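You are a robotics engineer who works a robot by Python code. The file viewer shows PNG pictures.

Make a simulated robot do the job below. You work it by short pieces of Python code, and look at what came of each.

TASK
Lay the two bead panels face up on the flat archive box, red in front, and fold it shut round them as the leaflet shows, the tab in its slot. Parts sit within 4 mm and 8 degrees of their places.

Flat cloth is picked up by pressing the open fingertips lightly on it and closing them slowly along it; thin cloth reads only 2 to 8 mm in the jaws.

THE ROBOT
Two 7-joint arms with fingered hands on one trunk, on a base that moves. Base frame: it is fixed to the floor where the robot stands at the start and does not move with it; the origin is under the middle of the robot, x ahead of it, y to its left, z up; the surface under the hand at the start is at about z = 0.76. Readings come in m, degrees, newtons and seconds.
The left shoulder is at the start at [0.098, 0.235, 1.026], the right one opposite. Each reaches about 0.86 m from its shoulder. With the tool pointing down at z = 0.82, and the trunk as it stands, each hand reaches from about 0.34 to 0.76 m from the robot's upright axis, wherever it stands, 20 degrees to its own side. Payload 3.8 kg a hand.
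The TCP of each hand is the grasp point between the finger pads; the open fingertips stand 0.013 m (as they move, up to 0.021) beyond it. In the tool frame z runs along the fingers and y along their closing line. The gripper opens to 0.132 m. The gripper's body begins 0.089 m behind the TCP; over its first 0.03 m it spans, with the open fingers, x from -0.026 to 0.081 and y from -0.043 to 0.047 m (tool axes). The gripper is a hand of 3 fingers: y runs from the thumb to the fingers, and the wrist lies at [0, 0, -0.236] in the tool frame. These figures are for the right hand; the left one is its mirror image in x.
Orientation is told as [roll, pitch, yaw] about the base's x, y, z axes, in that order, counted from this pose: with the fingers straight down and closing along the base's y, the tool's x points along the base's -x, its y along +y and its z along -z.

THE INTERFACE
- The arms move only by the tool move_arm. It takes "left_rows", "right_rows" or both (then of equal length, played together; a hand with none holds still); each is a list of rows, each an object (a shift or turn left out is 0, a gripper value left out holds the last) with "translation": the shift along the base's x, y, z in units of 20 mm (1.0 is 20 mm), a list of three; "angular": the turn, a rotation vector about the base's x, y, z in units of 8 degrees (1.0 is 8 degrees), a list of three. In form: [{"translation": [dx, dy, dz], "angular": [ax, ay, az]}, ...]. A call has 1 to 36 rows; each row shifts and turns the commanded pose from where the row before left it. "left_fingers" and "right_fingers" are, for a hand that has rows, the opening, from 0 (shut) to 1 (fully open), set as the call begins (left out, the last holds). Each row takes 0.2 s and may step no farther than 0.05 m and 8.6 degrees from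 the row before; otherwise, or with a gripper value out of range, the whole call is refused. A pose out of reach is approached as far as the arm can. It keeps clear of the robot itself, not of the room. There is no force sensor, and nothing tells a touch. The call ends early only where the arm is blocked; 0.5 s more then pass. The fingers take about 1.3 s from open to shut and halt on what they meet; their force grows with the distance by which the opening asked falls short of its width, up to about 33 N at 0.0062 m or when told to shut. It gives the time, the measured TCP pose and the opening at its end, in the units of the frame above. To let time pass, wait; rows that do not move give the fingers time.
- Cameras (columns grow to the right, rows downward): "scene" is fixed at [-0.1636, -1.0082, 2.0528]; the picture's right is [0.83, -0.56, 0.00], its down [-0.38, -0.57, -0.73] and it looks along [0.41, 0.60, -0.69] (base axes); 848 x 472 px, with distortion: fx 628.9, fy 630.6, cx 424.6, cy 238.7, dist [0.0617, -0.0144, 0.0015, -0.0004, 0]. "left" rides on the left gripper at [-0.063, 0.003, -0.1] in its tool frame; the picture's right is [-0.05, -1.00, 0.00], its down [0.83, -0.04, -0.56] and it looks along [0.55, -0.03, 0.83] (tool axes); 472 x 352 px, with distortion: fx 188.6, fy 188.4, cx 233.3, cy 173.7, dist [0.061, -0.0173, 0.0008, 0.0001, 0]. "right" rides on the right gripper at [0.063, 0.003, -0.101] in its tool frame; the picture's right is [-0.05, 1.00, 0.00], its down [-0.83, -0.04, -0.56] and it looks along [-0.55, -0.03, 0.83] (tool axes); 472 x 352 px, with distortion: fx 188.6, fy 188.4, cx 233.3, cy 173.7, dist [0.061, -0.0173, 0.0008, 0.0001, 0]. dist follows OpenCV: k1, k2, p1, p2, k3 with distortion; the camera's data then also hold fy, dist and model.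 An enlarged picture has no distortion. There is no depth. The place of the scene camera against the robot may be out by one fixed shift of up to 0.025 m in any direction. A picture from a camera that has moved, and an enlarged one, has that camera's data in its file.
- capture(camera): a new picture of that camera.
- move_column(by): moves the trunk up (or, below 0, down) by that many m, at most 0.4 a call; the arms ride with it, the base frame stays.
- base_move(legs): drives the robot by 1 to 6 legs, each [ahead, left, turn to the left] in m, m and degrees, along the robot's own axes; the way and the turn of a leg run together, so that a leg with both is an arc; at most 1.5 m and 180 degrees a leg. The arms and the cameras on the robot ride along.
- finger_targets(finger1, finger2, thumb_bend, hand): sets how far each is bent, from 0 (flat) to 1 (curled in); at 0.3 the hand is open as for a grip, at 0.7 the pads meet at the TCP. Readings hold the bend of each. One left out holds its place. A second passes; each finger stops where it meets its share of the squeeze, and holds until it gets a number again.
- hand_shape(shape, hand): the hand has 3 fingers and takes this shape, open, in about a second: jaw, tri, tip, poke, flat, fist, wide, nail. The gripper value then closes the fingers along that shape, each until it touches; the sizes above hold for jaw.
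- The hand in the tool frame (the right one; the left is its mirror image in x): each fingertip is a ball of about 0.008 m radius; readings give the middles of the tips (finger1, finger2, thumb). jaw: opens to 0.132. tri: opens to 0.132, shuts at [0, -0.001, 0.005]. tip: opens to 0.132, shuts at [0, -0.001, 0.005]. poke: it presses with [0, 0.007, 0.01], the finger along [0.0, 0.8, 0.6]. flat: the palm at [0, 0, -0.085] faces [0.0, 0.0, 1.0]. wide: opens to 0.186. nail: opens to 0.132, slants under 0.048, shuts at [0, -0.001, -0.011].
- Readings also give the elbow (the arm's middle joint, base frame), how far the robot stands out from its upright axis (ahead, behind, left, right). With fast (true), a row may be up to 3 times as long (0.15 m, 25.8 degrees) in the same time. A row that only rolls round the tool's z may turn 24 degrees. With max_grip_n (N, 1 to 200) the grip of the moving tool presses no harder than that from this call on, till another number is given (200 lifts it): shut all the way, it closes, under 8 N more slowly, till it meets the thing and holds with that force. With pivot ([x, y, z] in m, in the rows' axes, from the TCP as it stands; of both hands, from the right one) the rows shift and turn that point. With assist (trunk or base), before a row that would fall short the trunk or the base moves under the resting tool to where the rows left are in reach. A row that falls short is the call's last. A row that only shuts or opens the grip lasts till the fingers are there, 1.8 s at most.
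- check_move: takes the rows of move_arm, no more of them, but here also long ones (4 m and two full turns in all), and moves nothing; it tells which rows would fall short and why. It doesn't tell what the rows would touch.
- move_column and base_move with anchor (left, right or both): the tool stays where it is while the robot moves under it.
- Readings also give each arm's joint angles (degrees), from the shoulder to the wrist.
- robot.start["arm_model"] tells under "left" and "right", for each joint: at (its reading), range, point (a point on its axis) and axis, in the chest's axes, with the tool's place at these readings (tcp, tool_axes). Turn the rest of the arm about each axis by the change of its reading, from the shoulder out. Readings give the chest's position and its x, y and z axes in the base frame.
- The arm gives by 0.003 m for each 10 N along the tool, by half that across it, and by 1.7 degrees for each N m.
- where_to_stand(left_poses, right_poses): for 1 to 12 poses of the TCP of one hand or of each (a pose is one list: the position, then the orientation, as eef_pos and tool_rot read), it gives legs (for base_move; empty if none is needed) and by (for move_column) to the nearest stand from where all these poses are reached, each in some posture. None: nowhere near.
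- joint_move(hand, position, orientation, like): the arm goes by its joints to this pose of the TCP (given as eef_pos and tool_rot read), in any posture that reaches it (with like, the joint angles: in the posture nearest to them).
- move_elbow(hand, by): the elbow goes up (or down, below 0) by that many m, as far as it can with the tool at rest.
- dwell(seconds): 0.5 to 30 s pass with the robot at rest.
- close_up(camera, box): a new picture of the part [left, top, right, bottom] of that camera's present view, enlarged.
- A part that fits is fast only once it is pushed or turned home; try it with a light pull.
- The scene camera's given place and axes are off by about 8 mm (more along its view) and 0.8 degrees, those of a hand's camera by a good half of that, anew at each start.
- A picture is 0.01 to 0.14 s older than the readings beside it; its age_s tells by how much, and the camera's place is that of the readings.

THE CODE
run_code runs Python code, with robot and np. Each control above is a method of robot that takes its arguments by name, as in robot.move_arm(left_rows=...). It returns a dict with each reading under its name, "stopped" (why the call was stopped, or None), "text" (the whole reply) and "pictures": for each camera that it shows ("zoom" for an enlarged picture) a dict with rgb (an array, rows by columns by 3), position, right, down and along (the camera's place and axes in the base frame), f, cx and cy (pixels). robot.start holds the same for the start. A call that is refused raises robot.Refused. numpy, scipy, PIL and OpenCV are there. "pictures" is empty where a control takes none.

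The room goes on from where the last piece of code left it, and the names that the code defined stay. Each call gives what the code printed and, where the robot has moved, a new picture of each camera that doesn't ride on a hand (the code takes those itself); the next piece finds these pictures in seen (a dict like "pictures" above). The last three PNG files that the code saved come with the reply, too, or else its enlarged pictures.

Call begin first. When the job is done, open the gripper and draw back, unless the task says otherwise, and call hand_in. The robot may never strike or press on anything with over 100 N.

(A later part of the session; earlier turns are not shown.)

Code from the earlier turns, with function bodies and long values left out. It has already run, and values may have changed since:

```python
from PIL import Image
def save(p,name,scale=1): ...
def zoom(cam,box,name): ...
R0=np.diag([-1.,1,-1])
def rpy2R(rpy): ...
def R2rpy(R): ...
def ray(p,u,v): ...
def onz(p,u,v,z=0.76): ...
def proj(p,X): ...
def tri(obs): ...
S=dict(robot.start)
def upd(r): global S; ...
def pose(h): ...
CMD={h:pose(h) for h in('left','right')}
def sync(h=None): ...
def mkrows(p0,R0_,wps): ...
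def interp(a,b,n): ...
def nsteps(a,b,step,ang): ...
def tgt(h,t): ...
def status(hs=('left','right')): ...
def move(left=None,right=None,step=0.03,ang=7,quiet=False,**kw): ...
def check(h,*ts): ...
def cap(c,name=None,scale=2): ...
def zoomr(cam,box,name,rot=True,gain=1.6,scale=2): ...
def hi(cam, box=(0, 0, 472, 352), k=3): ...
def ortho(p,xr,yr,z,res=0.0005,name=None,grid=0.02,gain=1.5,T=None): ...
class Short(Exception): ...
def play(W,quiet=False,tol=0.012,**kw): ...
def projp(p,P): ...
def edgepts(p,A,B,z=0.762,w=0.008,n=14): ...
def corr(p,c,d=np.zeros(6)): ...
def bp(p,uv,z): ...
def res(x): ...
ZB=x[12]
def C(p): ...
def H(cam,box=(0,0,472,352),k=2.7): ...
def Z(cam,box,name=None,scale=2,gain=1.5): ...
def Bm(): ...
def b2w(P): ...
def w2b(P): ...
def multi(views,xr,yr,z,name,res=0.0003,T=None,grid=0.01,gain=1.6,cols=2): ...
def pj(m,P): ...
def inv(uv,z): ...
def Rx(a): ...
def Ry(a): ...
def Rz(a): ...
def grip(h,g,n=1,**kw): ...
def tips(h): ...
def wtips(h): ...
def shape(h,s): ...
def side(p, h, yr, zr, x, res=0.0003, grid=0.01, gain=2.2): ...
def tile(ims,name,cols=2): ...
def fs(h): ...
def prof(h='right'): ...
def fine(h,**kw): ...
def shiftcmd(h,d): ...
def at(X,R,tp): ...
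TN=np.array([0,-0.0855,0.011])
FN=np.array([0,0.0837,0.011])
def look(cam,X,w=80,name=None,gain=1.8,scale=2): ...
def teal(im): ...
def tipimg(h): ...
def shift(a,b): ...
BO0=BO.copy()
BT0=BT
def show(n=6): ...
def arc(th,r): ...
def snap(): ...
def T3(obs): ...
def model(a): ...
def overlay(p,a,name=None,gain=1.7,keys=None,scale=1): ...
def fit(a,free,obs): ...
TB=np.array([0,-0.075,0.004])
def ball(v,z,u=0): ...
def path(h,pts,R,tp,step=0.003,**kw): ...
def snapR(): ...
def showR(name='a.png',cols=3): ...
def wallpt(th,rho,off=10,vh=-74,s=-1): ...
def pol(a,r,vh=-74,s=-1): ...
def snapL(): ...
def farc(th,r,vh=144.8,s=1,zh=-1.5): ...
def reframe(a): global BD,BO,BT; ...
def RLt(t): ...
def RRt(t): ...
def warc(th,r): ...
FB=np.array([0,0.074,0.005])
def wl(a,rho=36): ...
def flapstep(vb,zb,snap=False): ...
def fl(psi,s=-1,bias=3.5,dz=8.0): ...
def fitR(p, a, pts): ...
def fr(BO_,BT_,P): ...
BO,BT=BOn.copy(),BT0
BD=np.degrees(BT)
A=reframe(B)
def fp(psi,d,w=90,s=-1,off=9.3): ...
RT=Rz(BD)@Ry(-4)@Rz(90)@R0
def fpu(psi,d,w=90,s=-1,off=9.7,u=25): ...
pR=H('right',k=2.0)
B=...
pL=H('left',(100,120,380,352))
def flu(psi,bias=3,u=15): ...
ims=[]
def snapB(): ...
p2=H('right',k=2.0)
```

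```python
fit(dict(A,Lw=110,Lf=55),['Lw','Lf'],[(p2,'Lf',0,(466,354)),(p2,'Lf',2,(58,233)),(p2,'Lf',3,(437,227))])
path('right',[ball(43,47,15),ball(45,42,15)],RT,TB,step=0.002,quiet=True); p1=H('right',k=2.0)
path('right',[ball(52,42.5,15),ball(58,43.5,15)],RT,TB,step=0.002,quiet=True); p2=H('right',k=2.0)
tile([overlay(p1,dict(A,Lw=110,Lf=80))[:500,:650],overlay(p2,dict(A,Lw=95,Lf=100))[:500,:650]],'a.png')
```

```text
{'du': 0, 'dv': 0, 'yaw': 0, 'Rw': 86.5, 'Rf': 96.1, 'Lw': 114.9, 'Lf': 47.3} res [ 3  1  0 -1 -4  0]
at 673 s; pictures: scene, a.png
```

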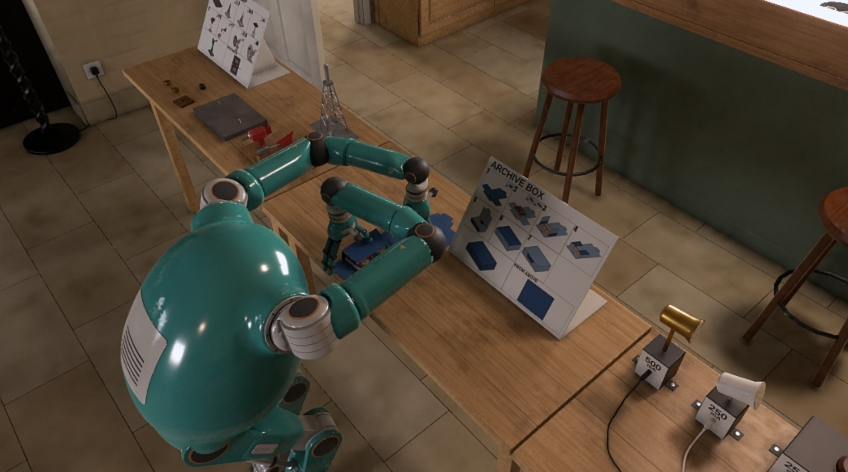

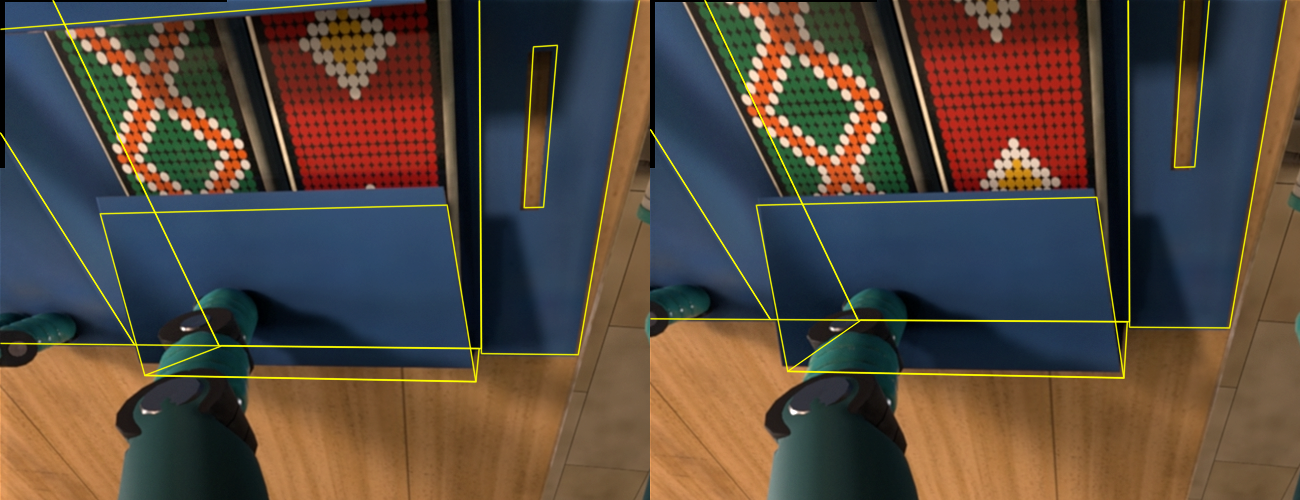

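```python
fit(dict(A,Lw=100,Lf=95),['du','Lw','Lf'],[(p2,'Lf',0,(472,373)),(p2,'Lf',1,(132,365)),(p2,'Lf',2,(106,198)),(p2,'Lf',3,(444,188))])
path('right',[ball(64,42.5,15)],RT,TB,step=0.002,quiet=True); p2=H('right',k=2.0)
Image.fromarray(overlay(p2,dict(A,Lw=90,Lf=112))[:500,:650]).save('a.png')
```

```text
{'du': 0.7, 'dv': 0, 'yaw': 0, 'Rw': 86.5, 'Rf': 96.1, 'Lw': 98.1, 'Lf': 98.7} res [-1 -1  1  1  0 -1  0  1]
at 674 s; pictures: scene, a.png
```

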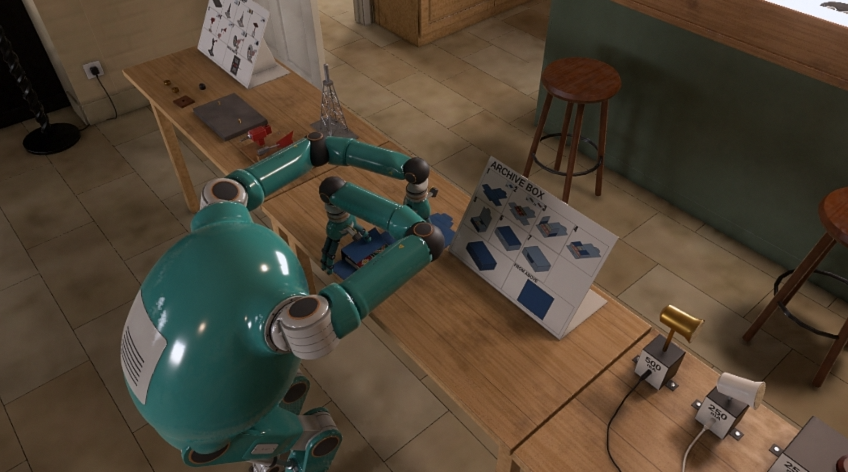

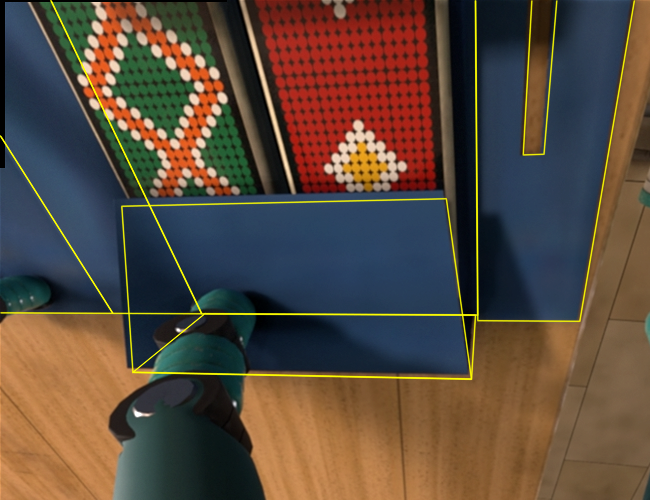

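```python
fit(dict(A,Lw=90,Lf=105),['du','Lw','Lf'],[(p2,'Lf',0,(470,375)),(p2,'Lf',1,(127,367)),(p2,'Lf',2,(116,199)),(p2,'Lf',3,(443,190))])
path('right',[ball(64.5,40.7,15)],RT,TB,step=0.002,quiet=True)
upd(robot.dwell(seconds=15))
path('right',[ball(63,50,15),ball(62,75,15)],RT,TB,step=0.004,quiet=True)
path('right',[ball(0,130,15),ball(-130,140,15)],RT,TB,step=0.025,quiet=True)
move(left=(CMD['left'][0]+[0,0,0.015],None),step=0.005,quiet=True)
move(left=(ball(0,110,160),None),step=0.02)
upd(robot.dwell(seconds=1))
A.update(Lw=90,Lf=90)
pL=H('left',(100,140,380,330),k=3.3); overlay(pL,A,'a.png',scale=1.3);
```

```text
{'du': 0.6, 'dv': 0, 'yaw': 0, 'Rw': 86.5, 'Rf': 96.1, 'Lw': 93.0, 'Lf': 108.9} res [-1 -2  1  0  0  0  0  1]
left [0.5857 0.0937 0.8694] [-0.1 -0.1 10.6] err mm [ 1.6 -0.3 -0.8] deg [-0.1 -0.1  0. ] gap 0.1315 q [116  48 -65  81 -89 100 -20]
at 699 s; pictures: scene, a.png
```

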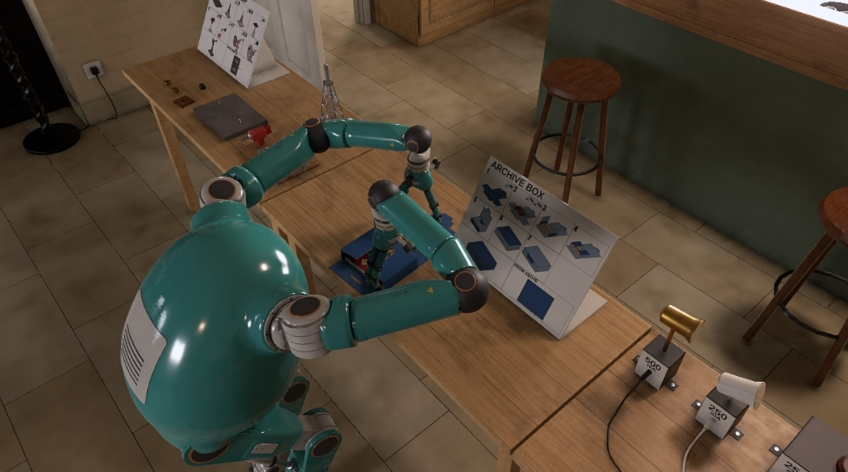

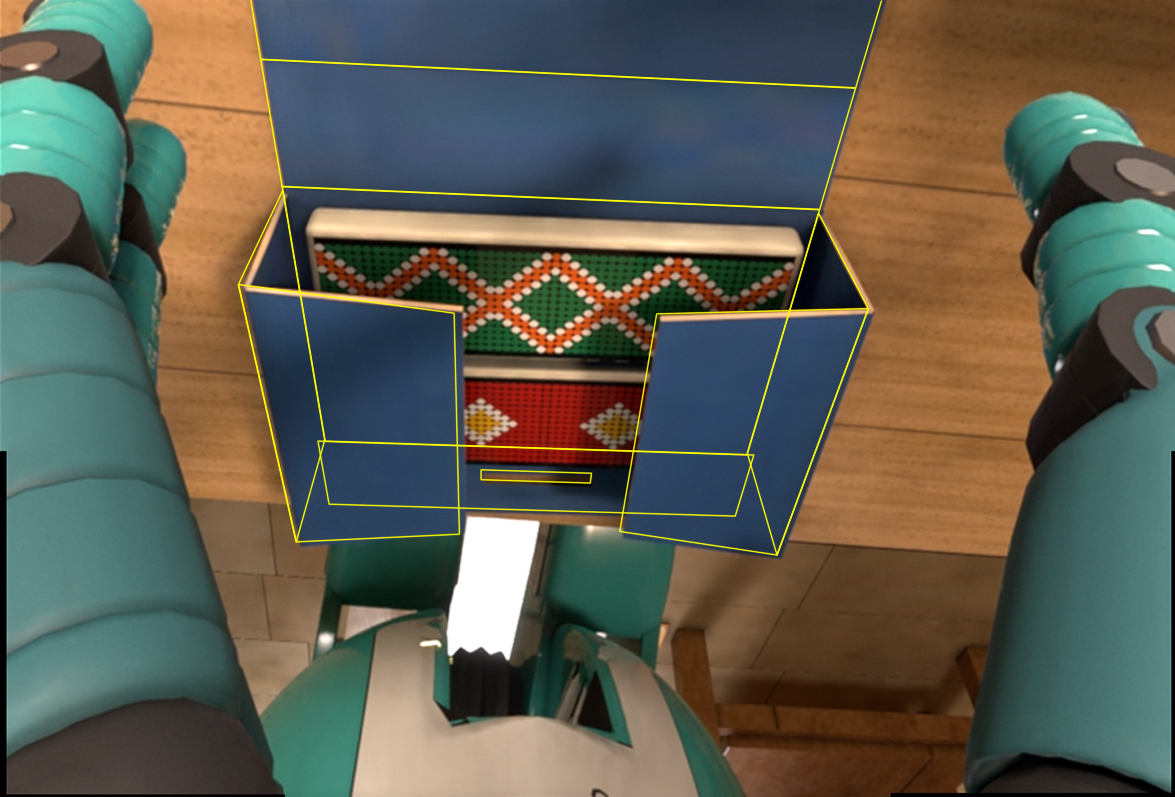

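```python
move(left=(ball(0,22,150),[0,0,BD]),step=0.02,quiet=True)
move(left=(ball(0,10.5,150),None),step=0.003,quiet=True)
path('right',[ball(-115,36,10),ball(-100,36,10)],RT,TB,step=0.015,quiet=True)
path('right',[ball(-90,36,10)],RT,TB,step=0.002,quiet=True)
upd(robot.dwell(seconds=3))
path('right',[ball(-115,36,10)],RT,TB,step=0.003,quiet=True)
path('right',[ball(-140,140,15)],RT,TB,step=0.02,quiet=True)
move(left=(CMD['left'][0]+[0,0,0.015],None),step=0.005,quiet=True)
move(left=(ball(0,110,160),None),step=0.02)
upd(robot.dwell(seconds=1))
A.update(Lw=92,Lf=91,Rw=90,Rf=96)
pL=H('left',(100,140,380,330),k=3.3); overlay(pL,A,'a.png',scale=1.3);
multi([pL],(-0.075,0.075),(-0.1,0.1),ZB+0.0135,'b.png',T=b2w,grid=0.01,cols=1,res=0.00025)
```

```text
left [0.5843 0.0941 0.871 ] [ 0.  -0.2 10.6] err mm [0.2 0.1 0.8] deg [ 0.  -0.2  0. ] gap 0.1319 q [116  48 -64  80 -89 100 -21]
at 716 s; pictures: scene, a.png, b.png
```

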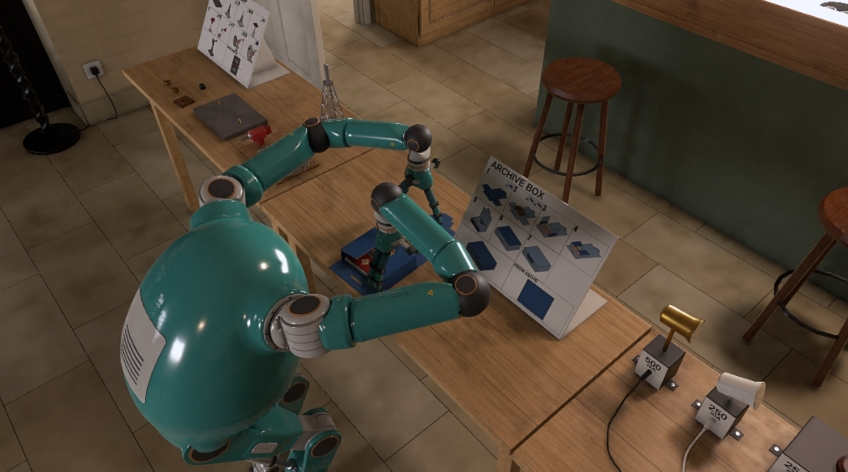

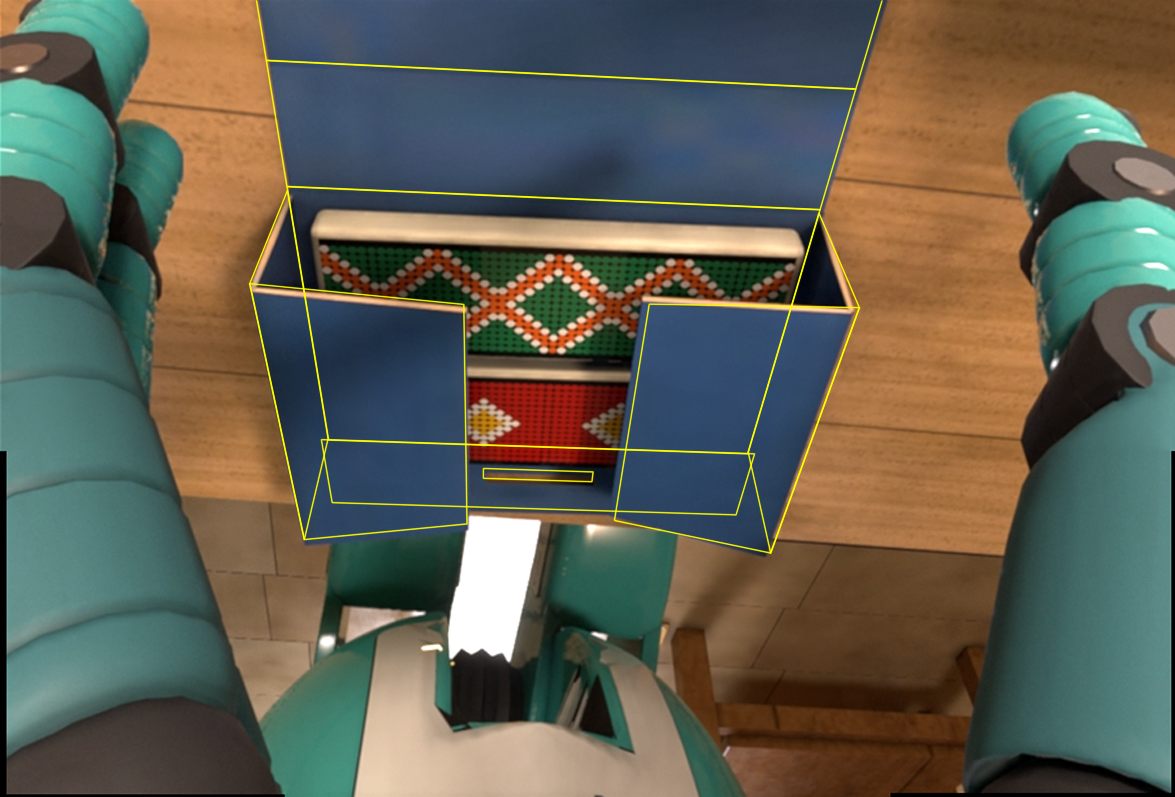

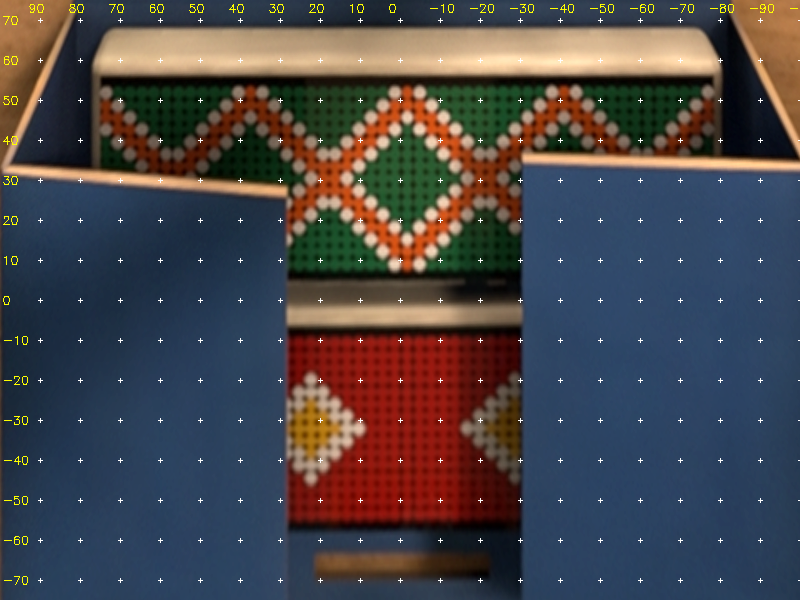

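```python
B=fit(A,['du','dv','Rw','Rf','Lw','Lf'],[(pL,k,i,np.array(uv)/1.3) for k,i,uv in [('Rf',1,(854,311)),('Rf',2,(643,299)),('Rf',3,(612,518)),('Rf',0,(768,556)),('Rw',1,(821,213)),('Lf',1,(253,287)),('Lf',2,(467,308)),('Lf',3,(470,528)),('Lf',0,(306,544)),('Lw',1,(289,191))]])
A.update({k:B[k] for k in('Rw','Rf','Lw','Lf')}); print(model(B)['Rf']*1000-[0,0,760.2])
RL=RLt(68)
move(right=(ball(-240,150,-20),[0,0,BD+30]),left=(ball(100,150,60),None))
move(left=at(ball(20,90),RL,FB))
path('left',[ball(0,45),ball(-12,27.5)],RL,FB,step=0.008)
pL=H('left',(0,0,330,250)); overlay(pL,A,'a.png',keys=['Rf','Lf']);
```

```text
{'du': -1.2, 'dv': -0.8, 'yaw': 0, 'Rw': 92.4, 'Rf': 95.6, 'Lw': 92.3, 'Lf': 89.9} res [ 0 -1  1  2 -1 -1 -1 -2 -1  2  0 -1  0  1 -1 -1  1 -2  1  1]
[[-65.2    -86.4784  43.4618]
 [ 62.8    -86.4784  43.4618]
 [ 54.8    -27.4584  35.1671]
 [-57.2    -27.4584  35.1671]]
left [0.4679 0.1752 0.9106] [-0.1 -0.3 10.6] err mm [0.5 1.3 0.4] deg [-0.  -0.3  0. ] gap 0.1319 q [110  70 -56 113 -79 102  -8]
right [ 0.4514 -0.1746  0.9104] [ 0.1 -0.1 40.8] err mm [0.2 0.4 0.2] deg [ 0.1 -0.   0.2] gap 0.1322 q [114  73 -61 117 104 -99 -58]
left [0.4288 0.0616 0.9197] [-68.2  -0.2  10.7] err mm [ 1.4 -0.  -1. ] deg [-0.2 -0.2  0.1] gap 0.1319 q [ 63  85 -30 133 -63  29 -34]
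left [0.4345 0.0303 0.8576] [-68.1  -0.2  10.6] err mm [ 1.3  0.2 -0.6] deg [-0.1 -0.2  0. ] gap 0.1319 q [ 66  77 -43 131 -78  24 -29]
at 723 s; pictures: scene, a.png
```

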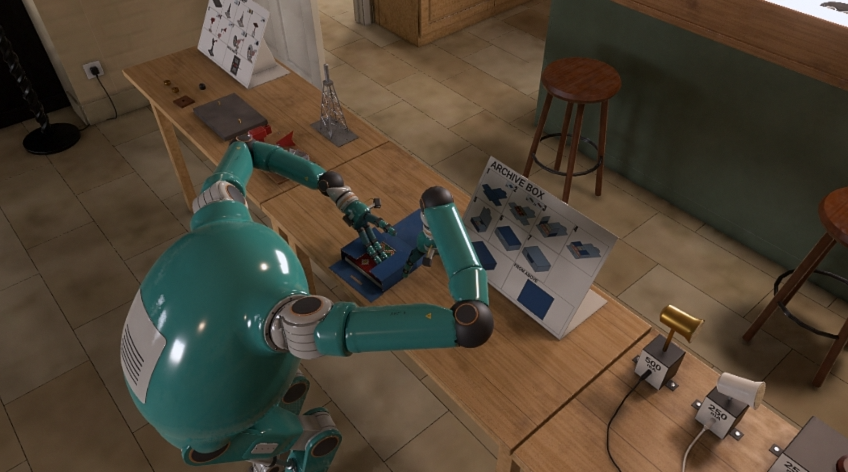

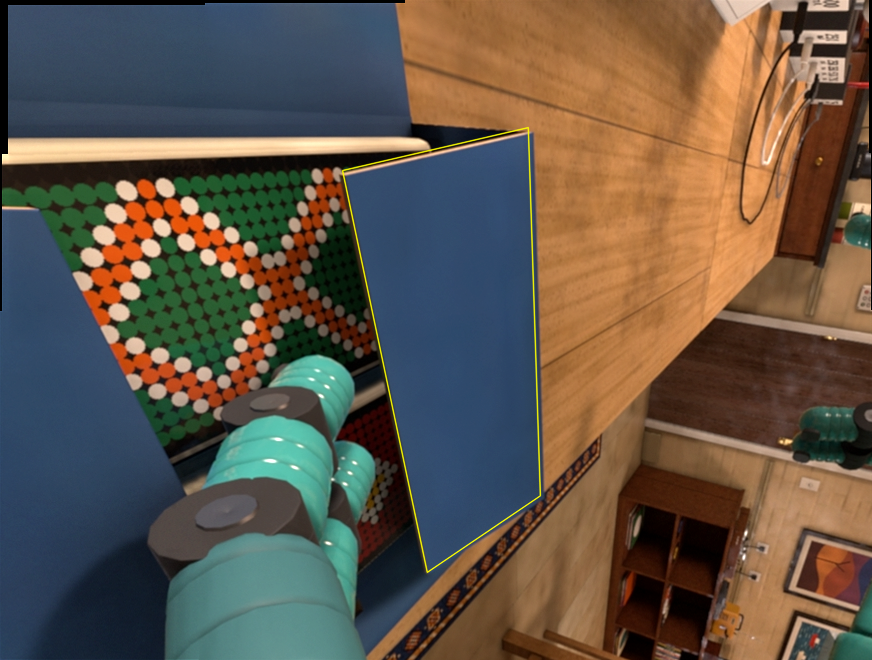

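```python
path('left',[ball(-26,27.0),ball(-29,36.0)],RL,FB,step=0.002)
upd(robot.dwell(seconds=2))
path('left',[ball(-27,32),ball(-12,32),ball(5,70)],RL,FB,step=0.004,quiet=True)
move(left=at(ball(60,120),RL,FB),quiet=True)
move(left=(ball(40,150,80),[0,0,BD]),quiet=True)
move(left=(ball(0,110,160),None),step=0.02)
upd(robot.dwell(seconds=1))
A.update(Rw=89,Rf=92)
pL=H('left',(100,140,380,330),k=3.3); overlay(pL,A,'a.png',scale=1.3);
```

```text
left [0.437  0.0157 0.865 ] [-68.1  -0.2  10.6] err mm [ 0.6  2.3 -1.7] deg [-0.1 -0.2  0. ] gap 0.1319 q [ 70  75 -46 131 -84  25 -22]
left [0.583  0.0953 0.8697] [ 0.   0.  10.3] err mm [-1.1  1.3 -0.5] deg [-0.   0.  -0.3] gap 0.1319 q [119  49 -68  81 -86  98 -21]
at 738 s; pictures: scene, a.png
```

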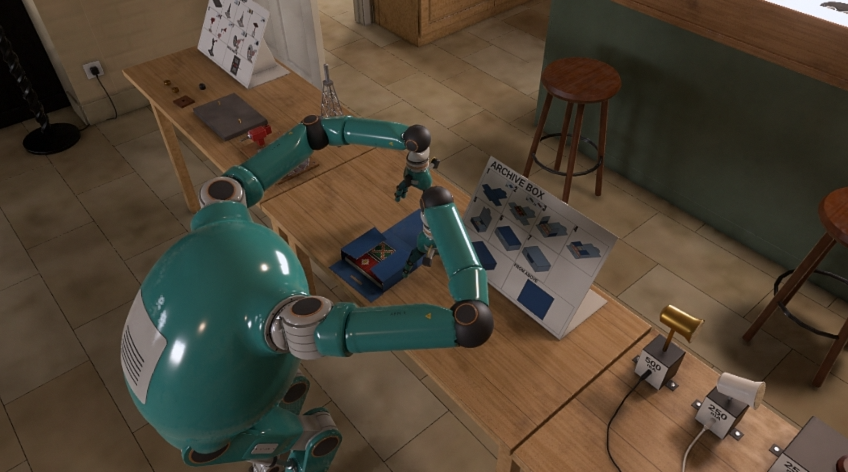

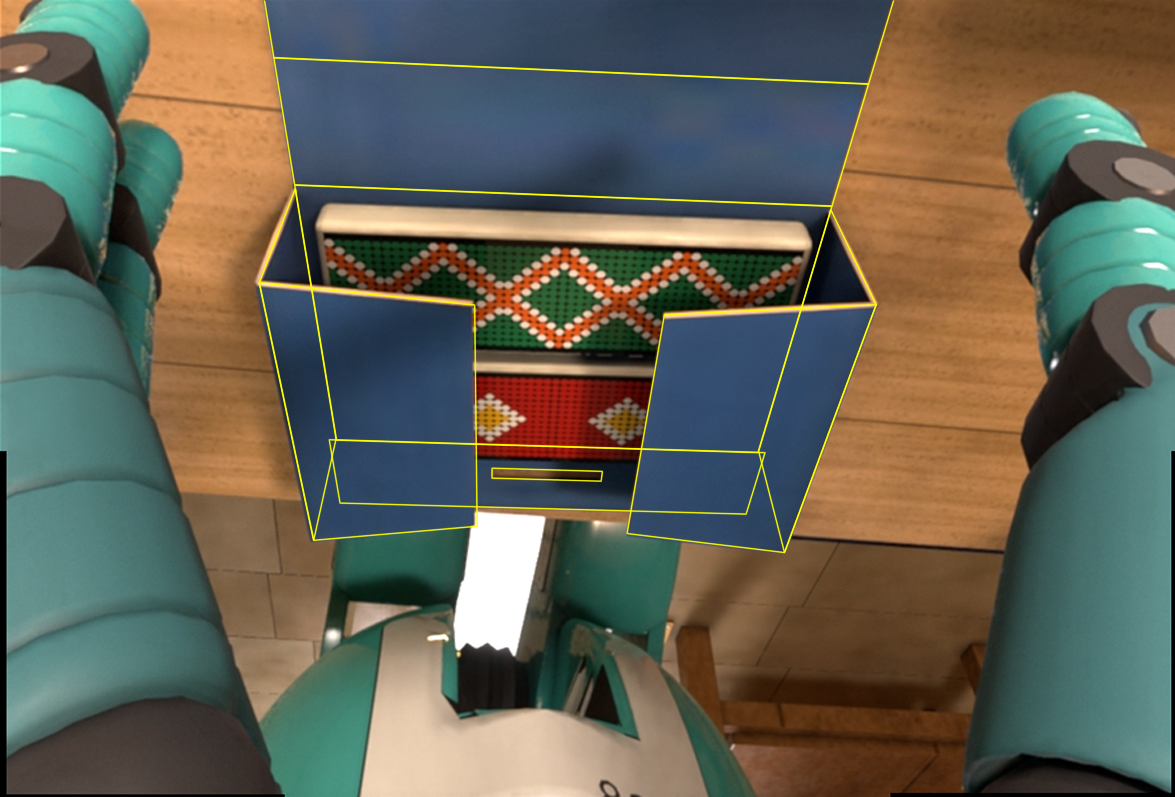

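```python
move(left=(ball(0,22,100),[0,0,BD]),step=0.02,quiet=True)
move(left=(ball(0,9.0,100),None),step=0.003)
zc=CMD['left'][0][2]
BOn=fr(BO0,BT0,[-0.026,0.012,0])[:2]; BTn=BT0
move(left=(fr(BOn,BT,[0.100,0,zc]),None),step=0.002)
move(left=(fr(BOn,BTn,[0.100,0,zc]),[0,0,np.degrees(BTn)]),step=0.002,ang=0.5)
BO,BT=BOn.copy(),BTn; BD=np.degrees(BT)
move(right=(ball(-150,120,-50),[0,0,BD+70]))
upd(robot.dwell(seconds=1))
pR=H('right'); overlay(pR,A,'a.png');
```

```text
left [0.5255 0.0836 0.7728] [ 0.1 -0.3 10.3] err mm [0.4 0.6 3.6] deg [ 0.2 -0.3 -0.3] gap 0.1311 q [109  51 -71  98 -93  90  -9]
left [0.4941 0.0971 0.7741] [ 0.1 -0.5 10.2] err mm [1.3 0.4 4.9] deg [ 0.2 -0.5 -0.4] gap 0.1311 q [108  55 -71 106 -93  89  -4]
left [0.4945 0.0924 0.7733] [ 0.  -0.2  7. ] err mm [0.6 3.1 4.1] deg [ 0.  -0.2  0.7] gap 0.1319 q [108  54 -72 106 -92  89  -8]
right [ 0.3609 -0.0752  0.8799] [-0.4  0.  76.6] err mm [-0.3  1.  -0.3] deg [-0.1 -0.4  0.3] gap 0.1322 q [117  56 -61 130 103 -98 -65]
at 750 s; pictures: scene, a.png
```

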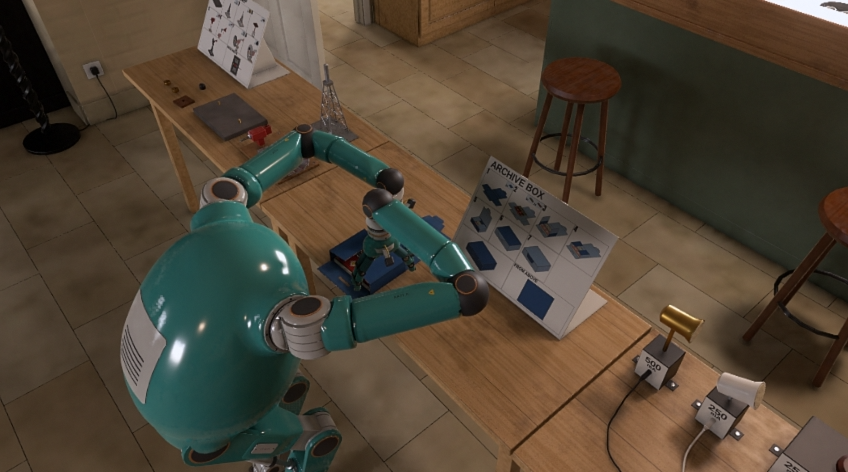

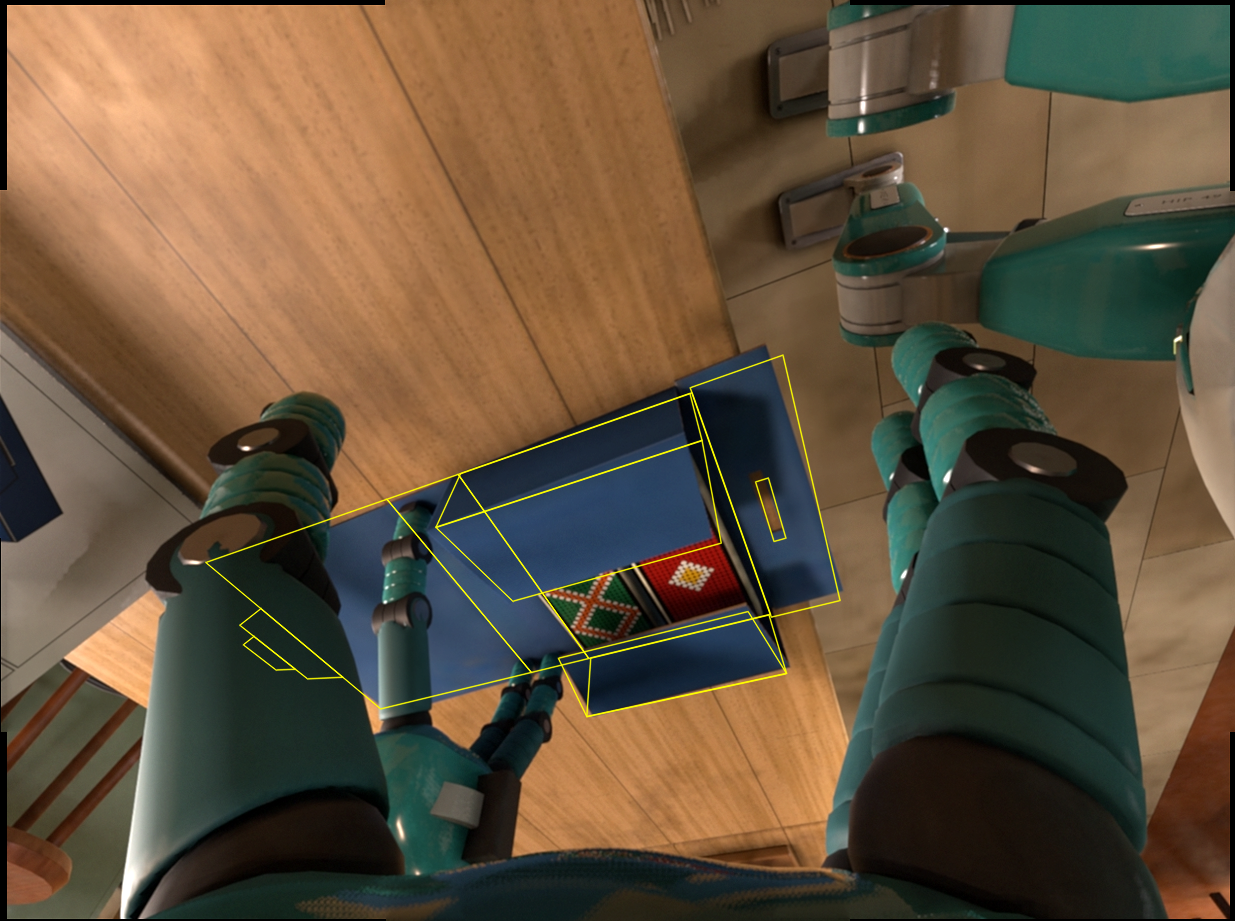

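```python
B=fit(A,['du','dv','yaw'],[(pR,'F',2,(766,345)),(pR,'F',1,(678,381)),(pR,'F',3,(843,590)),(pR,'Rf',0,(685,433)),(pR,'Rf',1,(425,529)),(pR,'Lf',0,(790,667)),(pR,'Lf',1,(595,716)),(pR,'Rf',3,(711,537))])
A=reframe(B)
move(left=(CMD['left'][0]+Bm()@[-0.009,0,0],None),step=0.002)
A=reframe(dict(A,du=-8.5))
def edge_u(v): # table edge in the present box frame
    a=w2b(fr(BO0,BT0,[-0.1135,-0.2,0])); b=w2b(fr(BO0,BT0,[-0.1135,0.2,0])); return np.interp(v/1000,[a[1],b[1]],[a[0],b[0]])*1000
print(edge_u(-90),edge_u(0),edge_u(90))
RR=RRt(80)
check('right',(ball(-180,130,-70),[0,0,BD+20]),at(ball(-130,60,-108),RR,TB),at(ball(-125,-14,-108),RR,TB),at(ball(-80,-14,-102),RR,TB),at(ball(-60,32,-77),RR,TB));
```

```text
{'du': 0.8, 'dv': -2.5, 'yaw': 2.9, 'Rw': 89, 'Rf': 92, 'Lw': 92.3, 'Lf': 89.9} res [ 1 -1 -3  0  0  1  0  0  2  2  0 -1 -3 -1  2 -1]
frame [0.3956 0.076 ] 9.177361067454902 moved [-26.0877   6.6876] 2.8999999999999995
left [0.4876 0.0896 0.7736] [ 0.3 -0.5  6.3] err mm [2.6 1.7 4.4] deg [ 0.4 -0.5  0. ] gap 0.1312 q [108  54 -72 108 -93  89  -7]
frame [0.3872 0.0746] 9.177361067454902 moved [-34.4788   5.332 ] 2.8999999999999995
-84.47242908027462 -79.91322576239554 -75.35402244451647
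every row is in reach
right fingertips at the last pose, as now bent (base frame): [[0.304, 0.029, 0.939], [0.328, 0.033, 0.94], [0.321, 0.004, 0.792]]
at 751 s; pictures: scene
```

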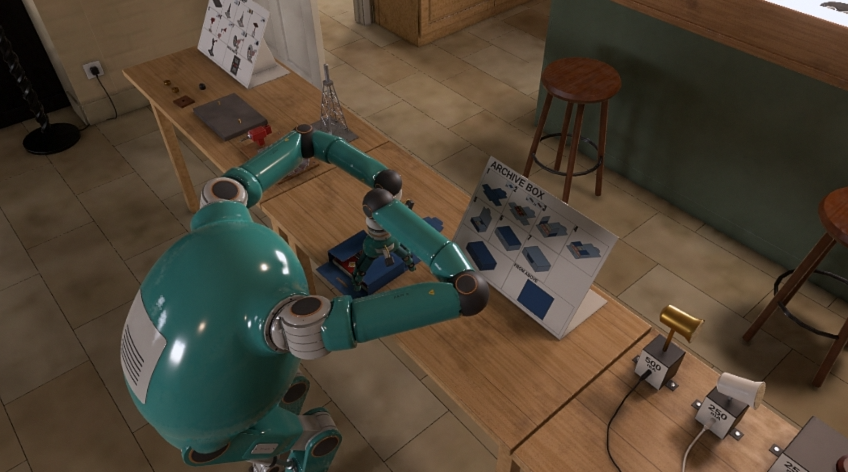

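```python
move(right=(ball(-180,130,-70),[0,0,BD+20]),quiet=True)
move(right=at(ball(-130,60,-108),RR,TB)); print(S['right_elbow'])
move(right=at(ball(-115,-16,-105),RR,TB),step=0.01); print(S['right_elbow'])
pR=H('right'); overlay(pR,A,'a.png');
```

```text
right [ 0.2991 -0.0609  0.8964] [80.2 -0.5  9.3] err mm [-0.7  1.1  1.6] deg [ 0.3 -0.5  0.1] gap 0.1322 q [ 46  88 -30 140 157 -34 -88]
[0.1886, -0.547, 0.9793]
right [ 0.3008 -0.0458  0.8191] [80.2 -0.5  9.4] err mm [0.4 0.9 0.3] deg [ 0.3 -0.5  0.2] gap 0.1322 q [ 42  74 -36 133 140 -36 -86]
[0.1867, -0.5281, 0.9003]
at 758 s; pictures: scene, a.png
```

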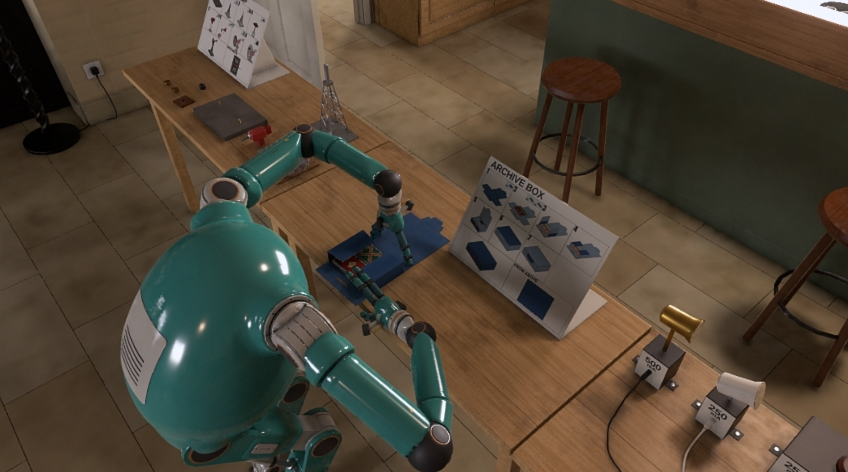

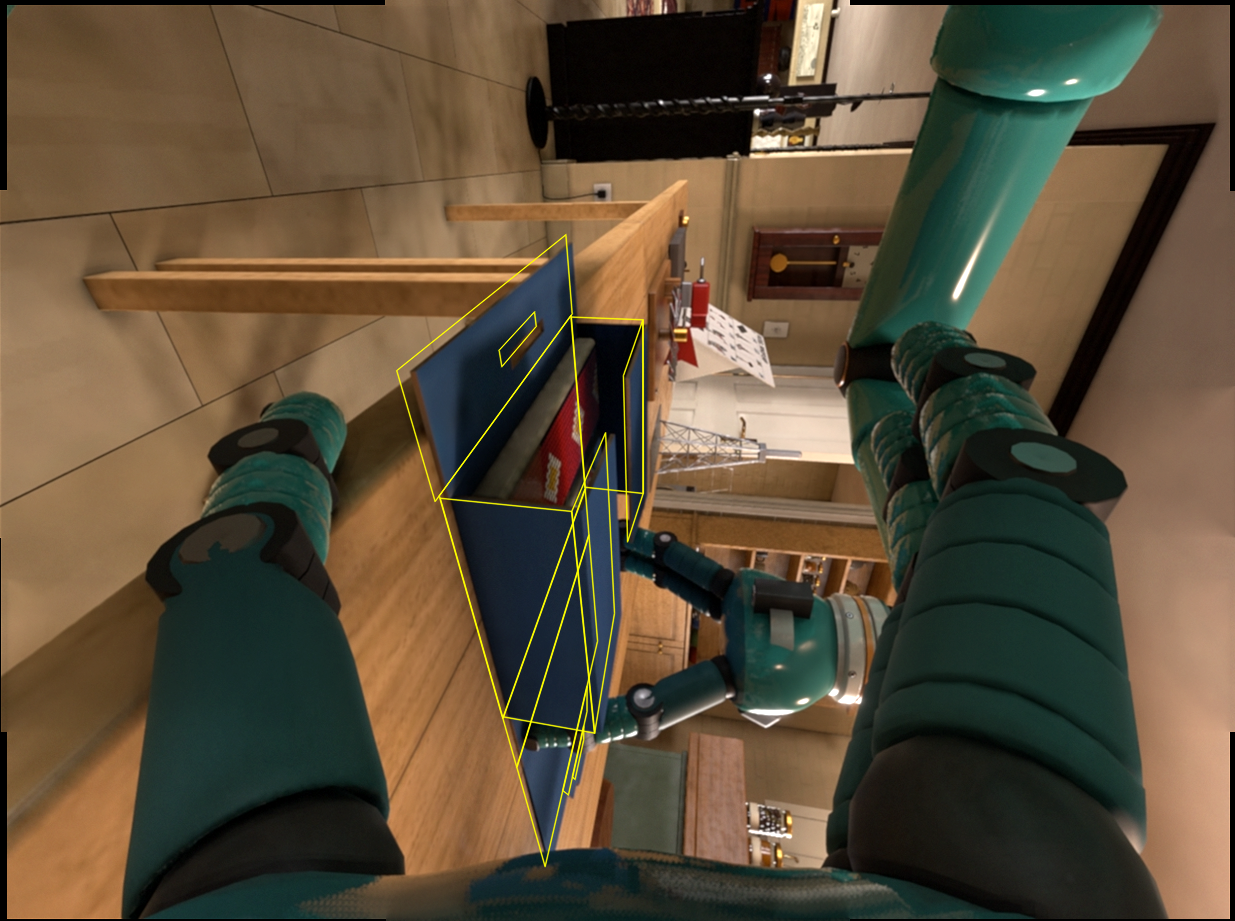

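```python
B=fit(A,['du','dv','yaw'],[(pR,'F',2,(417,373)),(pR,'F',3,(568,250)),(pR,'Rw',0,(446,502)),(pR,'Rf',0,(575,512)),(pR,'Rf',1,(596,733)),(pR,'Rw',1,(510,716))])
A=reframe(B); print(edge_u(-90))
def fw(th,v,rho=35,off=10):
    t=np.radians(th); return ball(v,rho*np.sin(t)-off*np.cos(t),-65-rho*np.cos(t)-off*np.sin(t))
ims=[]
def snapF(): ims.append(Z('right',[80,60,300,224])['rgb'])
path('right',[ball(-79,-16,-104),ball(-79,-9,-103),fw(12,-79,37),fw(24,-79,36)],RR,TB,quiet=True); snapF()
path('right',[fw(36,-76),fw(48,-70),fw(60,-62)],RR,TB,quiet=True); snapF()
path('right',[fw(72,-55),fw(82,-50),fw(87,-50)],RR,TB,quiet=True); snapF()
showR()
```

```text
{'du': 7.1, 'dv': 4.1, 'yaw': -1.4, 'Rw': 89, 'Rf': 92, 'Lw': 92.3, 'Lf': 89.9} res [-3  3  2  0  5 -3  2 -1  0  0 -5  1]
frame [0.3935 0.0798] 7.777361067454901 moved [-28.1236  10.5119] 1.499999999999999
-89.08081296309571
at 768 s; pictures: scene, a.png
```

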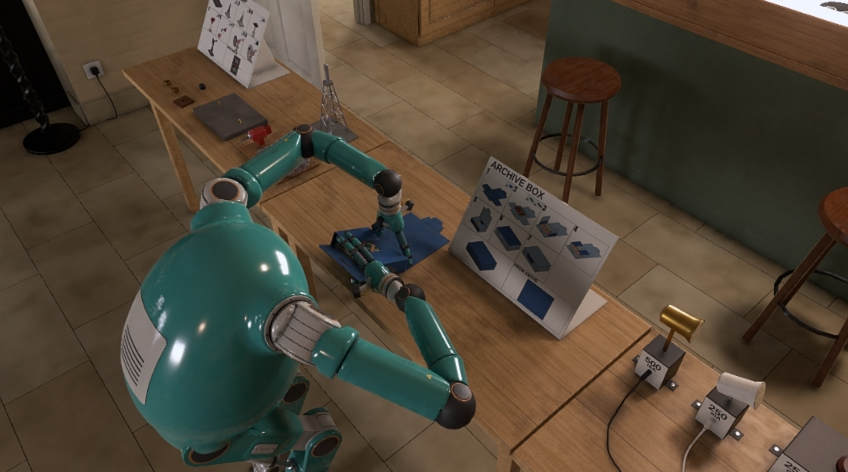

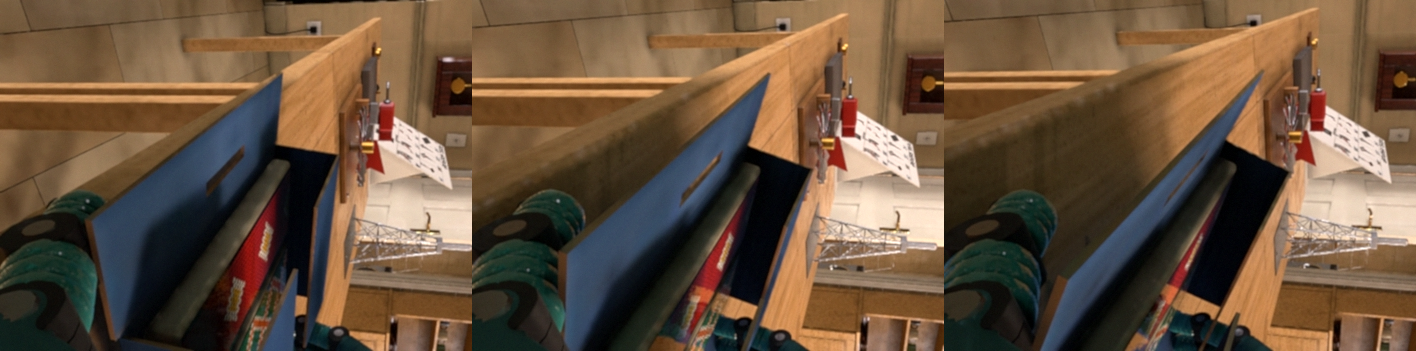

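```python
pR=H('right'); overlay(pR,A,'a.png',keys=['base'])
path('right',[fw(82,-50),fw(72,-55),fw(60,-62),fw(48,-70),fw(36,-76),fw(24,-79,36),fw(12,-79,37),ball(-79,-9,-103),ball(-79,-16,-104)],RR,TB,step=0.002)
pR=H('right'); overlay(pR,A,'b.png');
```

```text
right [ 0.2984 -0.002   0.819 ] [80.1 -0.1  9.1] err mm [-1.3  1.6  0.2] deg [ 0.1 -0.1 -0.1] gap 0.1314 q [ 52  69 -46 134 130 -28 -75]
at 777 s; pictures: scene, a.png, b.png
```

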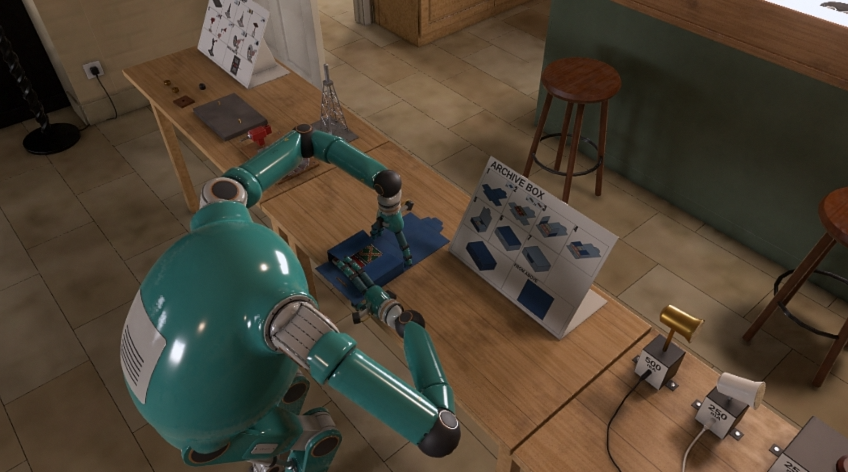

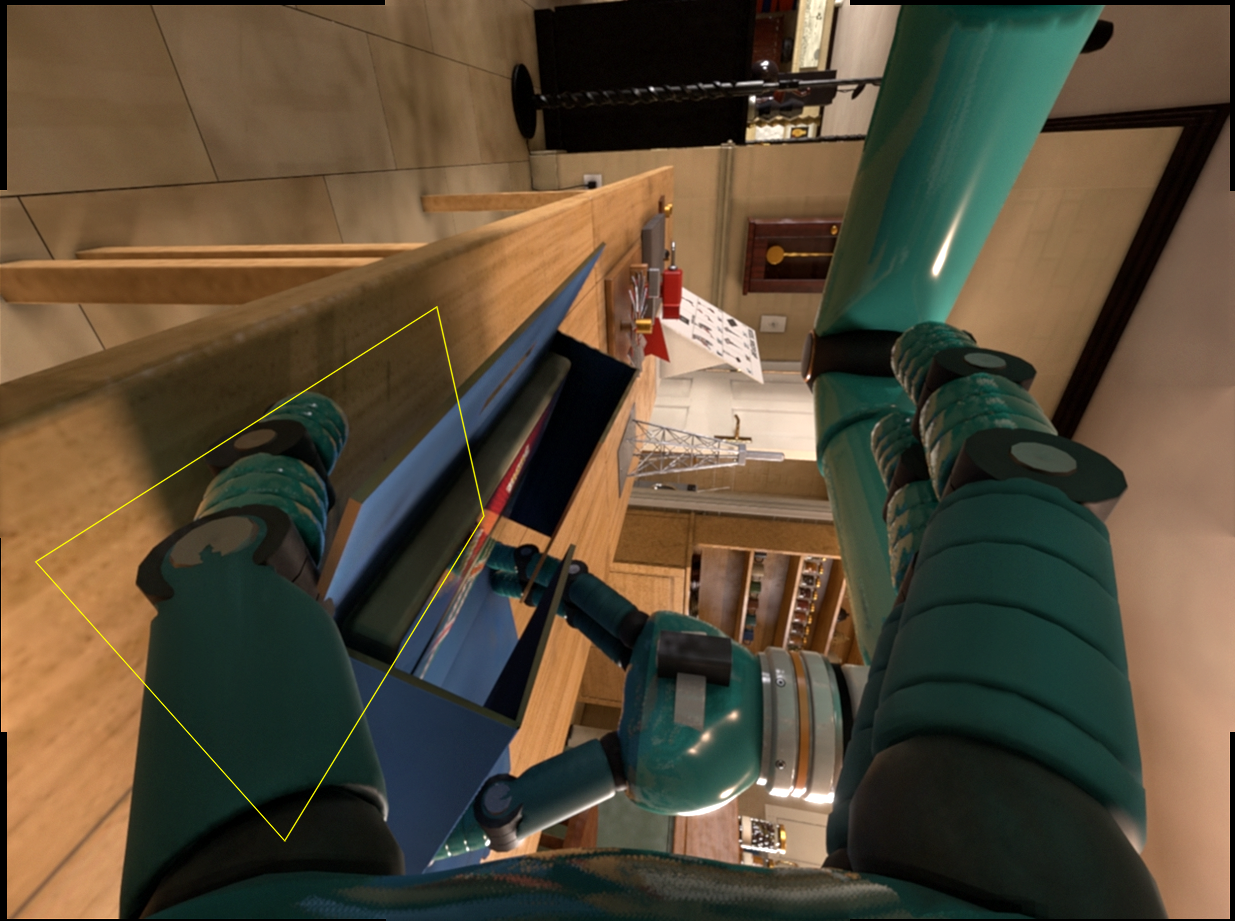

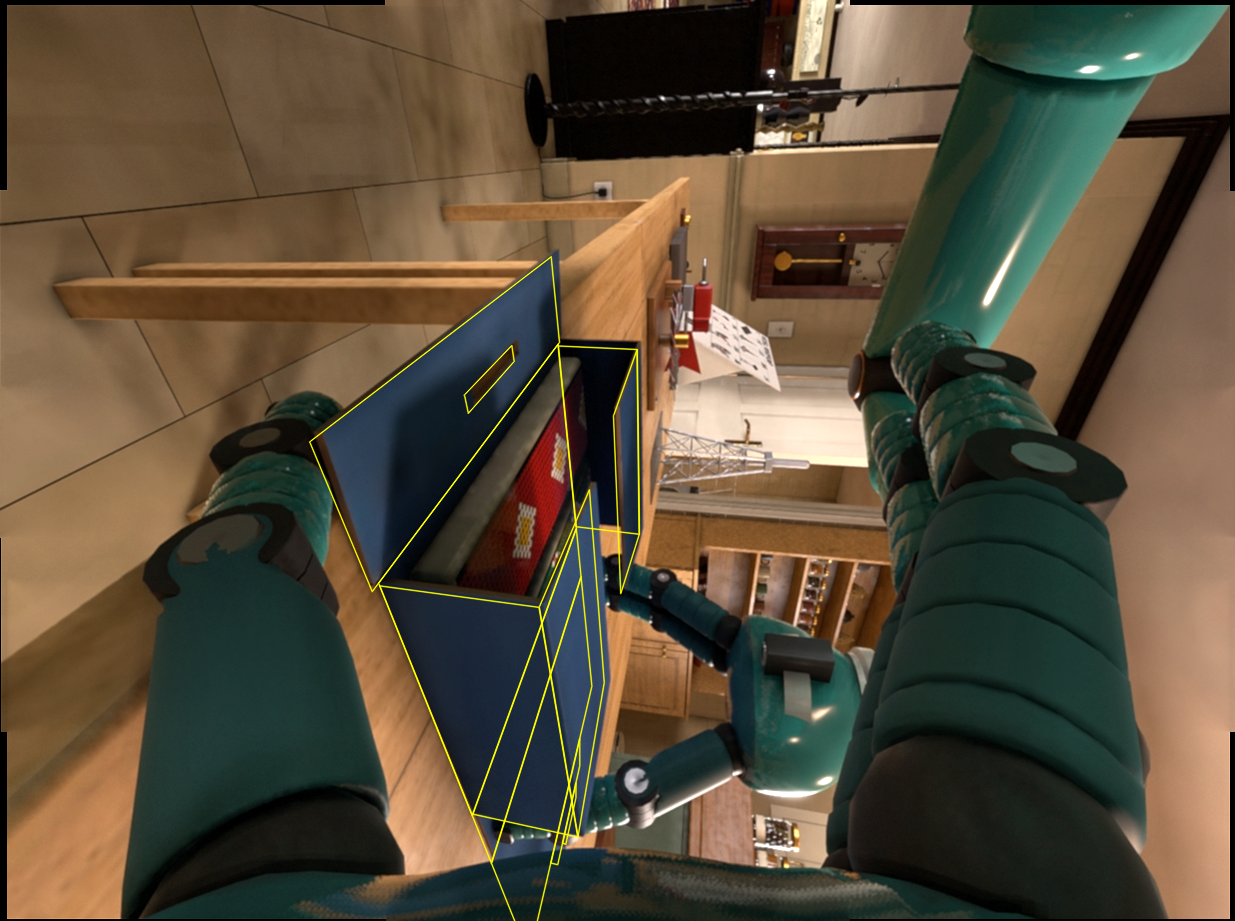

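```python
import inspect
print(A)
print(TB,FB,TN,FN)
print(pose('left'),pose('right'))
```

```text
{'du': 0, 'dv': 0, 'yaw': 0, 'Rw': 89, 'Rf': 92, 'Lw': 92.3, 'Lf': 89.9}
[ 0.    -0.075  0.004] [0.    0.074 0.005] [ 0.     -0.0855  0.011 ] [0.     0.0837 0.011 ]
(array([0.4851, 0.089 , 0.7737]), array([[-0.9941, -0.108 ,  0.0087],
       [-0.108 ,  0.9942,  0.0009],
       [-0.0087,  0.    , -1.    ]])) (array([ 0.2984, -0.002 ,  0.819 ]), array([[-0.9874, -0.0289, -0.1555],
       [-0.1582,  0.1695,  0.9728],
       [-0.0017,  0.9851, -0.1719]]))
at 777 s; pictures: none, as the robot has not moved
```

```python
ps=look('scene',ball(0,20,30),w=220,name='s.png',gain=1.5)
pl=H('left'); overlay(pl,A,'l.png')
pr=H('right'); overlay(pr,A,'r.png')
print(robot.start['text'][:3000])
```

```text
t: 0.0
left_eef_pos: [0.3957, 0.1904, 0.9573]
left_tool_rot: [0.0, 0.0, 0.0]
left_finger_gap: 0.1319
left_shape: jaw
left_bend: [0.3, 0.3, 0.3]
left_fingertips: [[-0.0122, 0.0743, 0.005], [0.0125, 0.0748, 0.0048], [-0.0005, -0.0757, 0.0038]]
left_joint angles: [106.2, 71.0, -35.7, 123.8, -67.7, 115.2, -6.7]
left_elbow: [0.3382, 0.4516, 1.0586]
right_eef_pos: [0.3627, -0.0815, 0.9584]
right_tool_rot: [0.0, 0.0, 0.0]
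right_finger_gap: 0.1321
right_shape: jaw
right_bend: [0.3, 0.3, 0.3]
right_fingertips: [[0.0117, 0.0744, 0.0049], [-0.0127, 0.0741, 0.0055], [0.0004, -0.0752, 0.0044]]
right_joint angles: [116.0, 51.0, -42.6, 123.4, 111.5, -114.2, 13.9]
right_elbow: [0.3997, -0.3481, 1.062]
trunk travel left (down, up): [-0.325, 0.157]
robot x, y, heading: [0.0004, 0.0043, 0.3]
stands out: [0.483, 0.283, 0.525, 0.419]
chest position: [0.051, 0.0007, 1.0253]
chest axes: [[0.8578, 0.0, -0.514], [0.0, 1.0, 0.0], [0.514, 0.0, 0.8578]]
at 777 s; pictures: s.png, l.png, r.png
```

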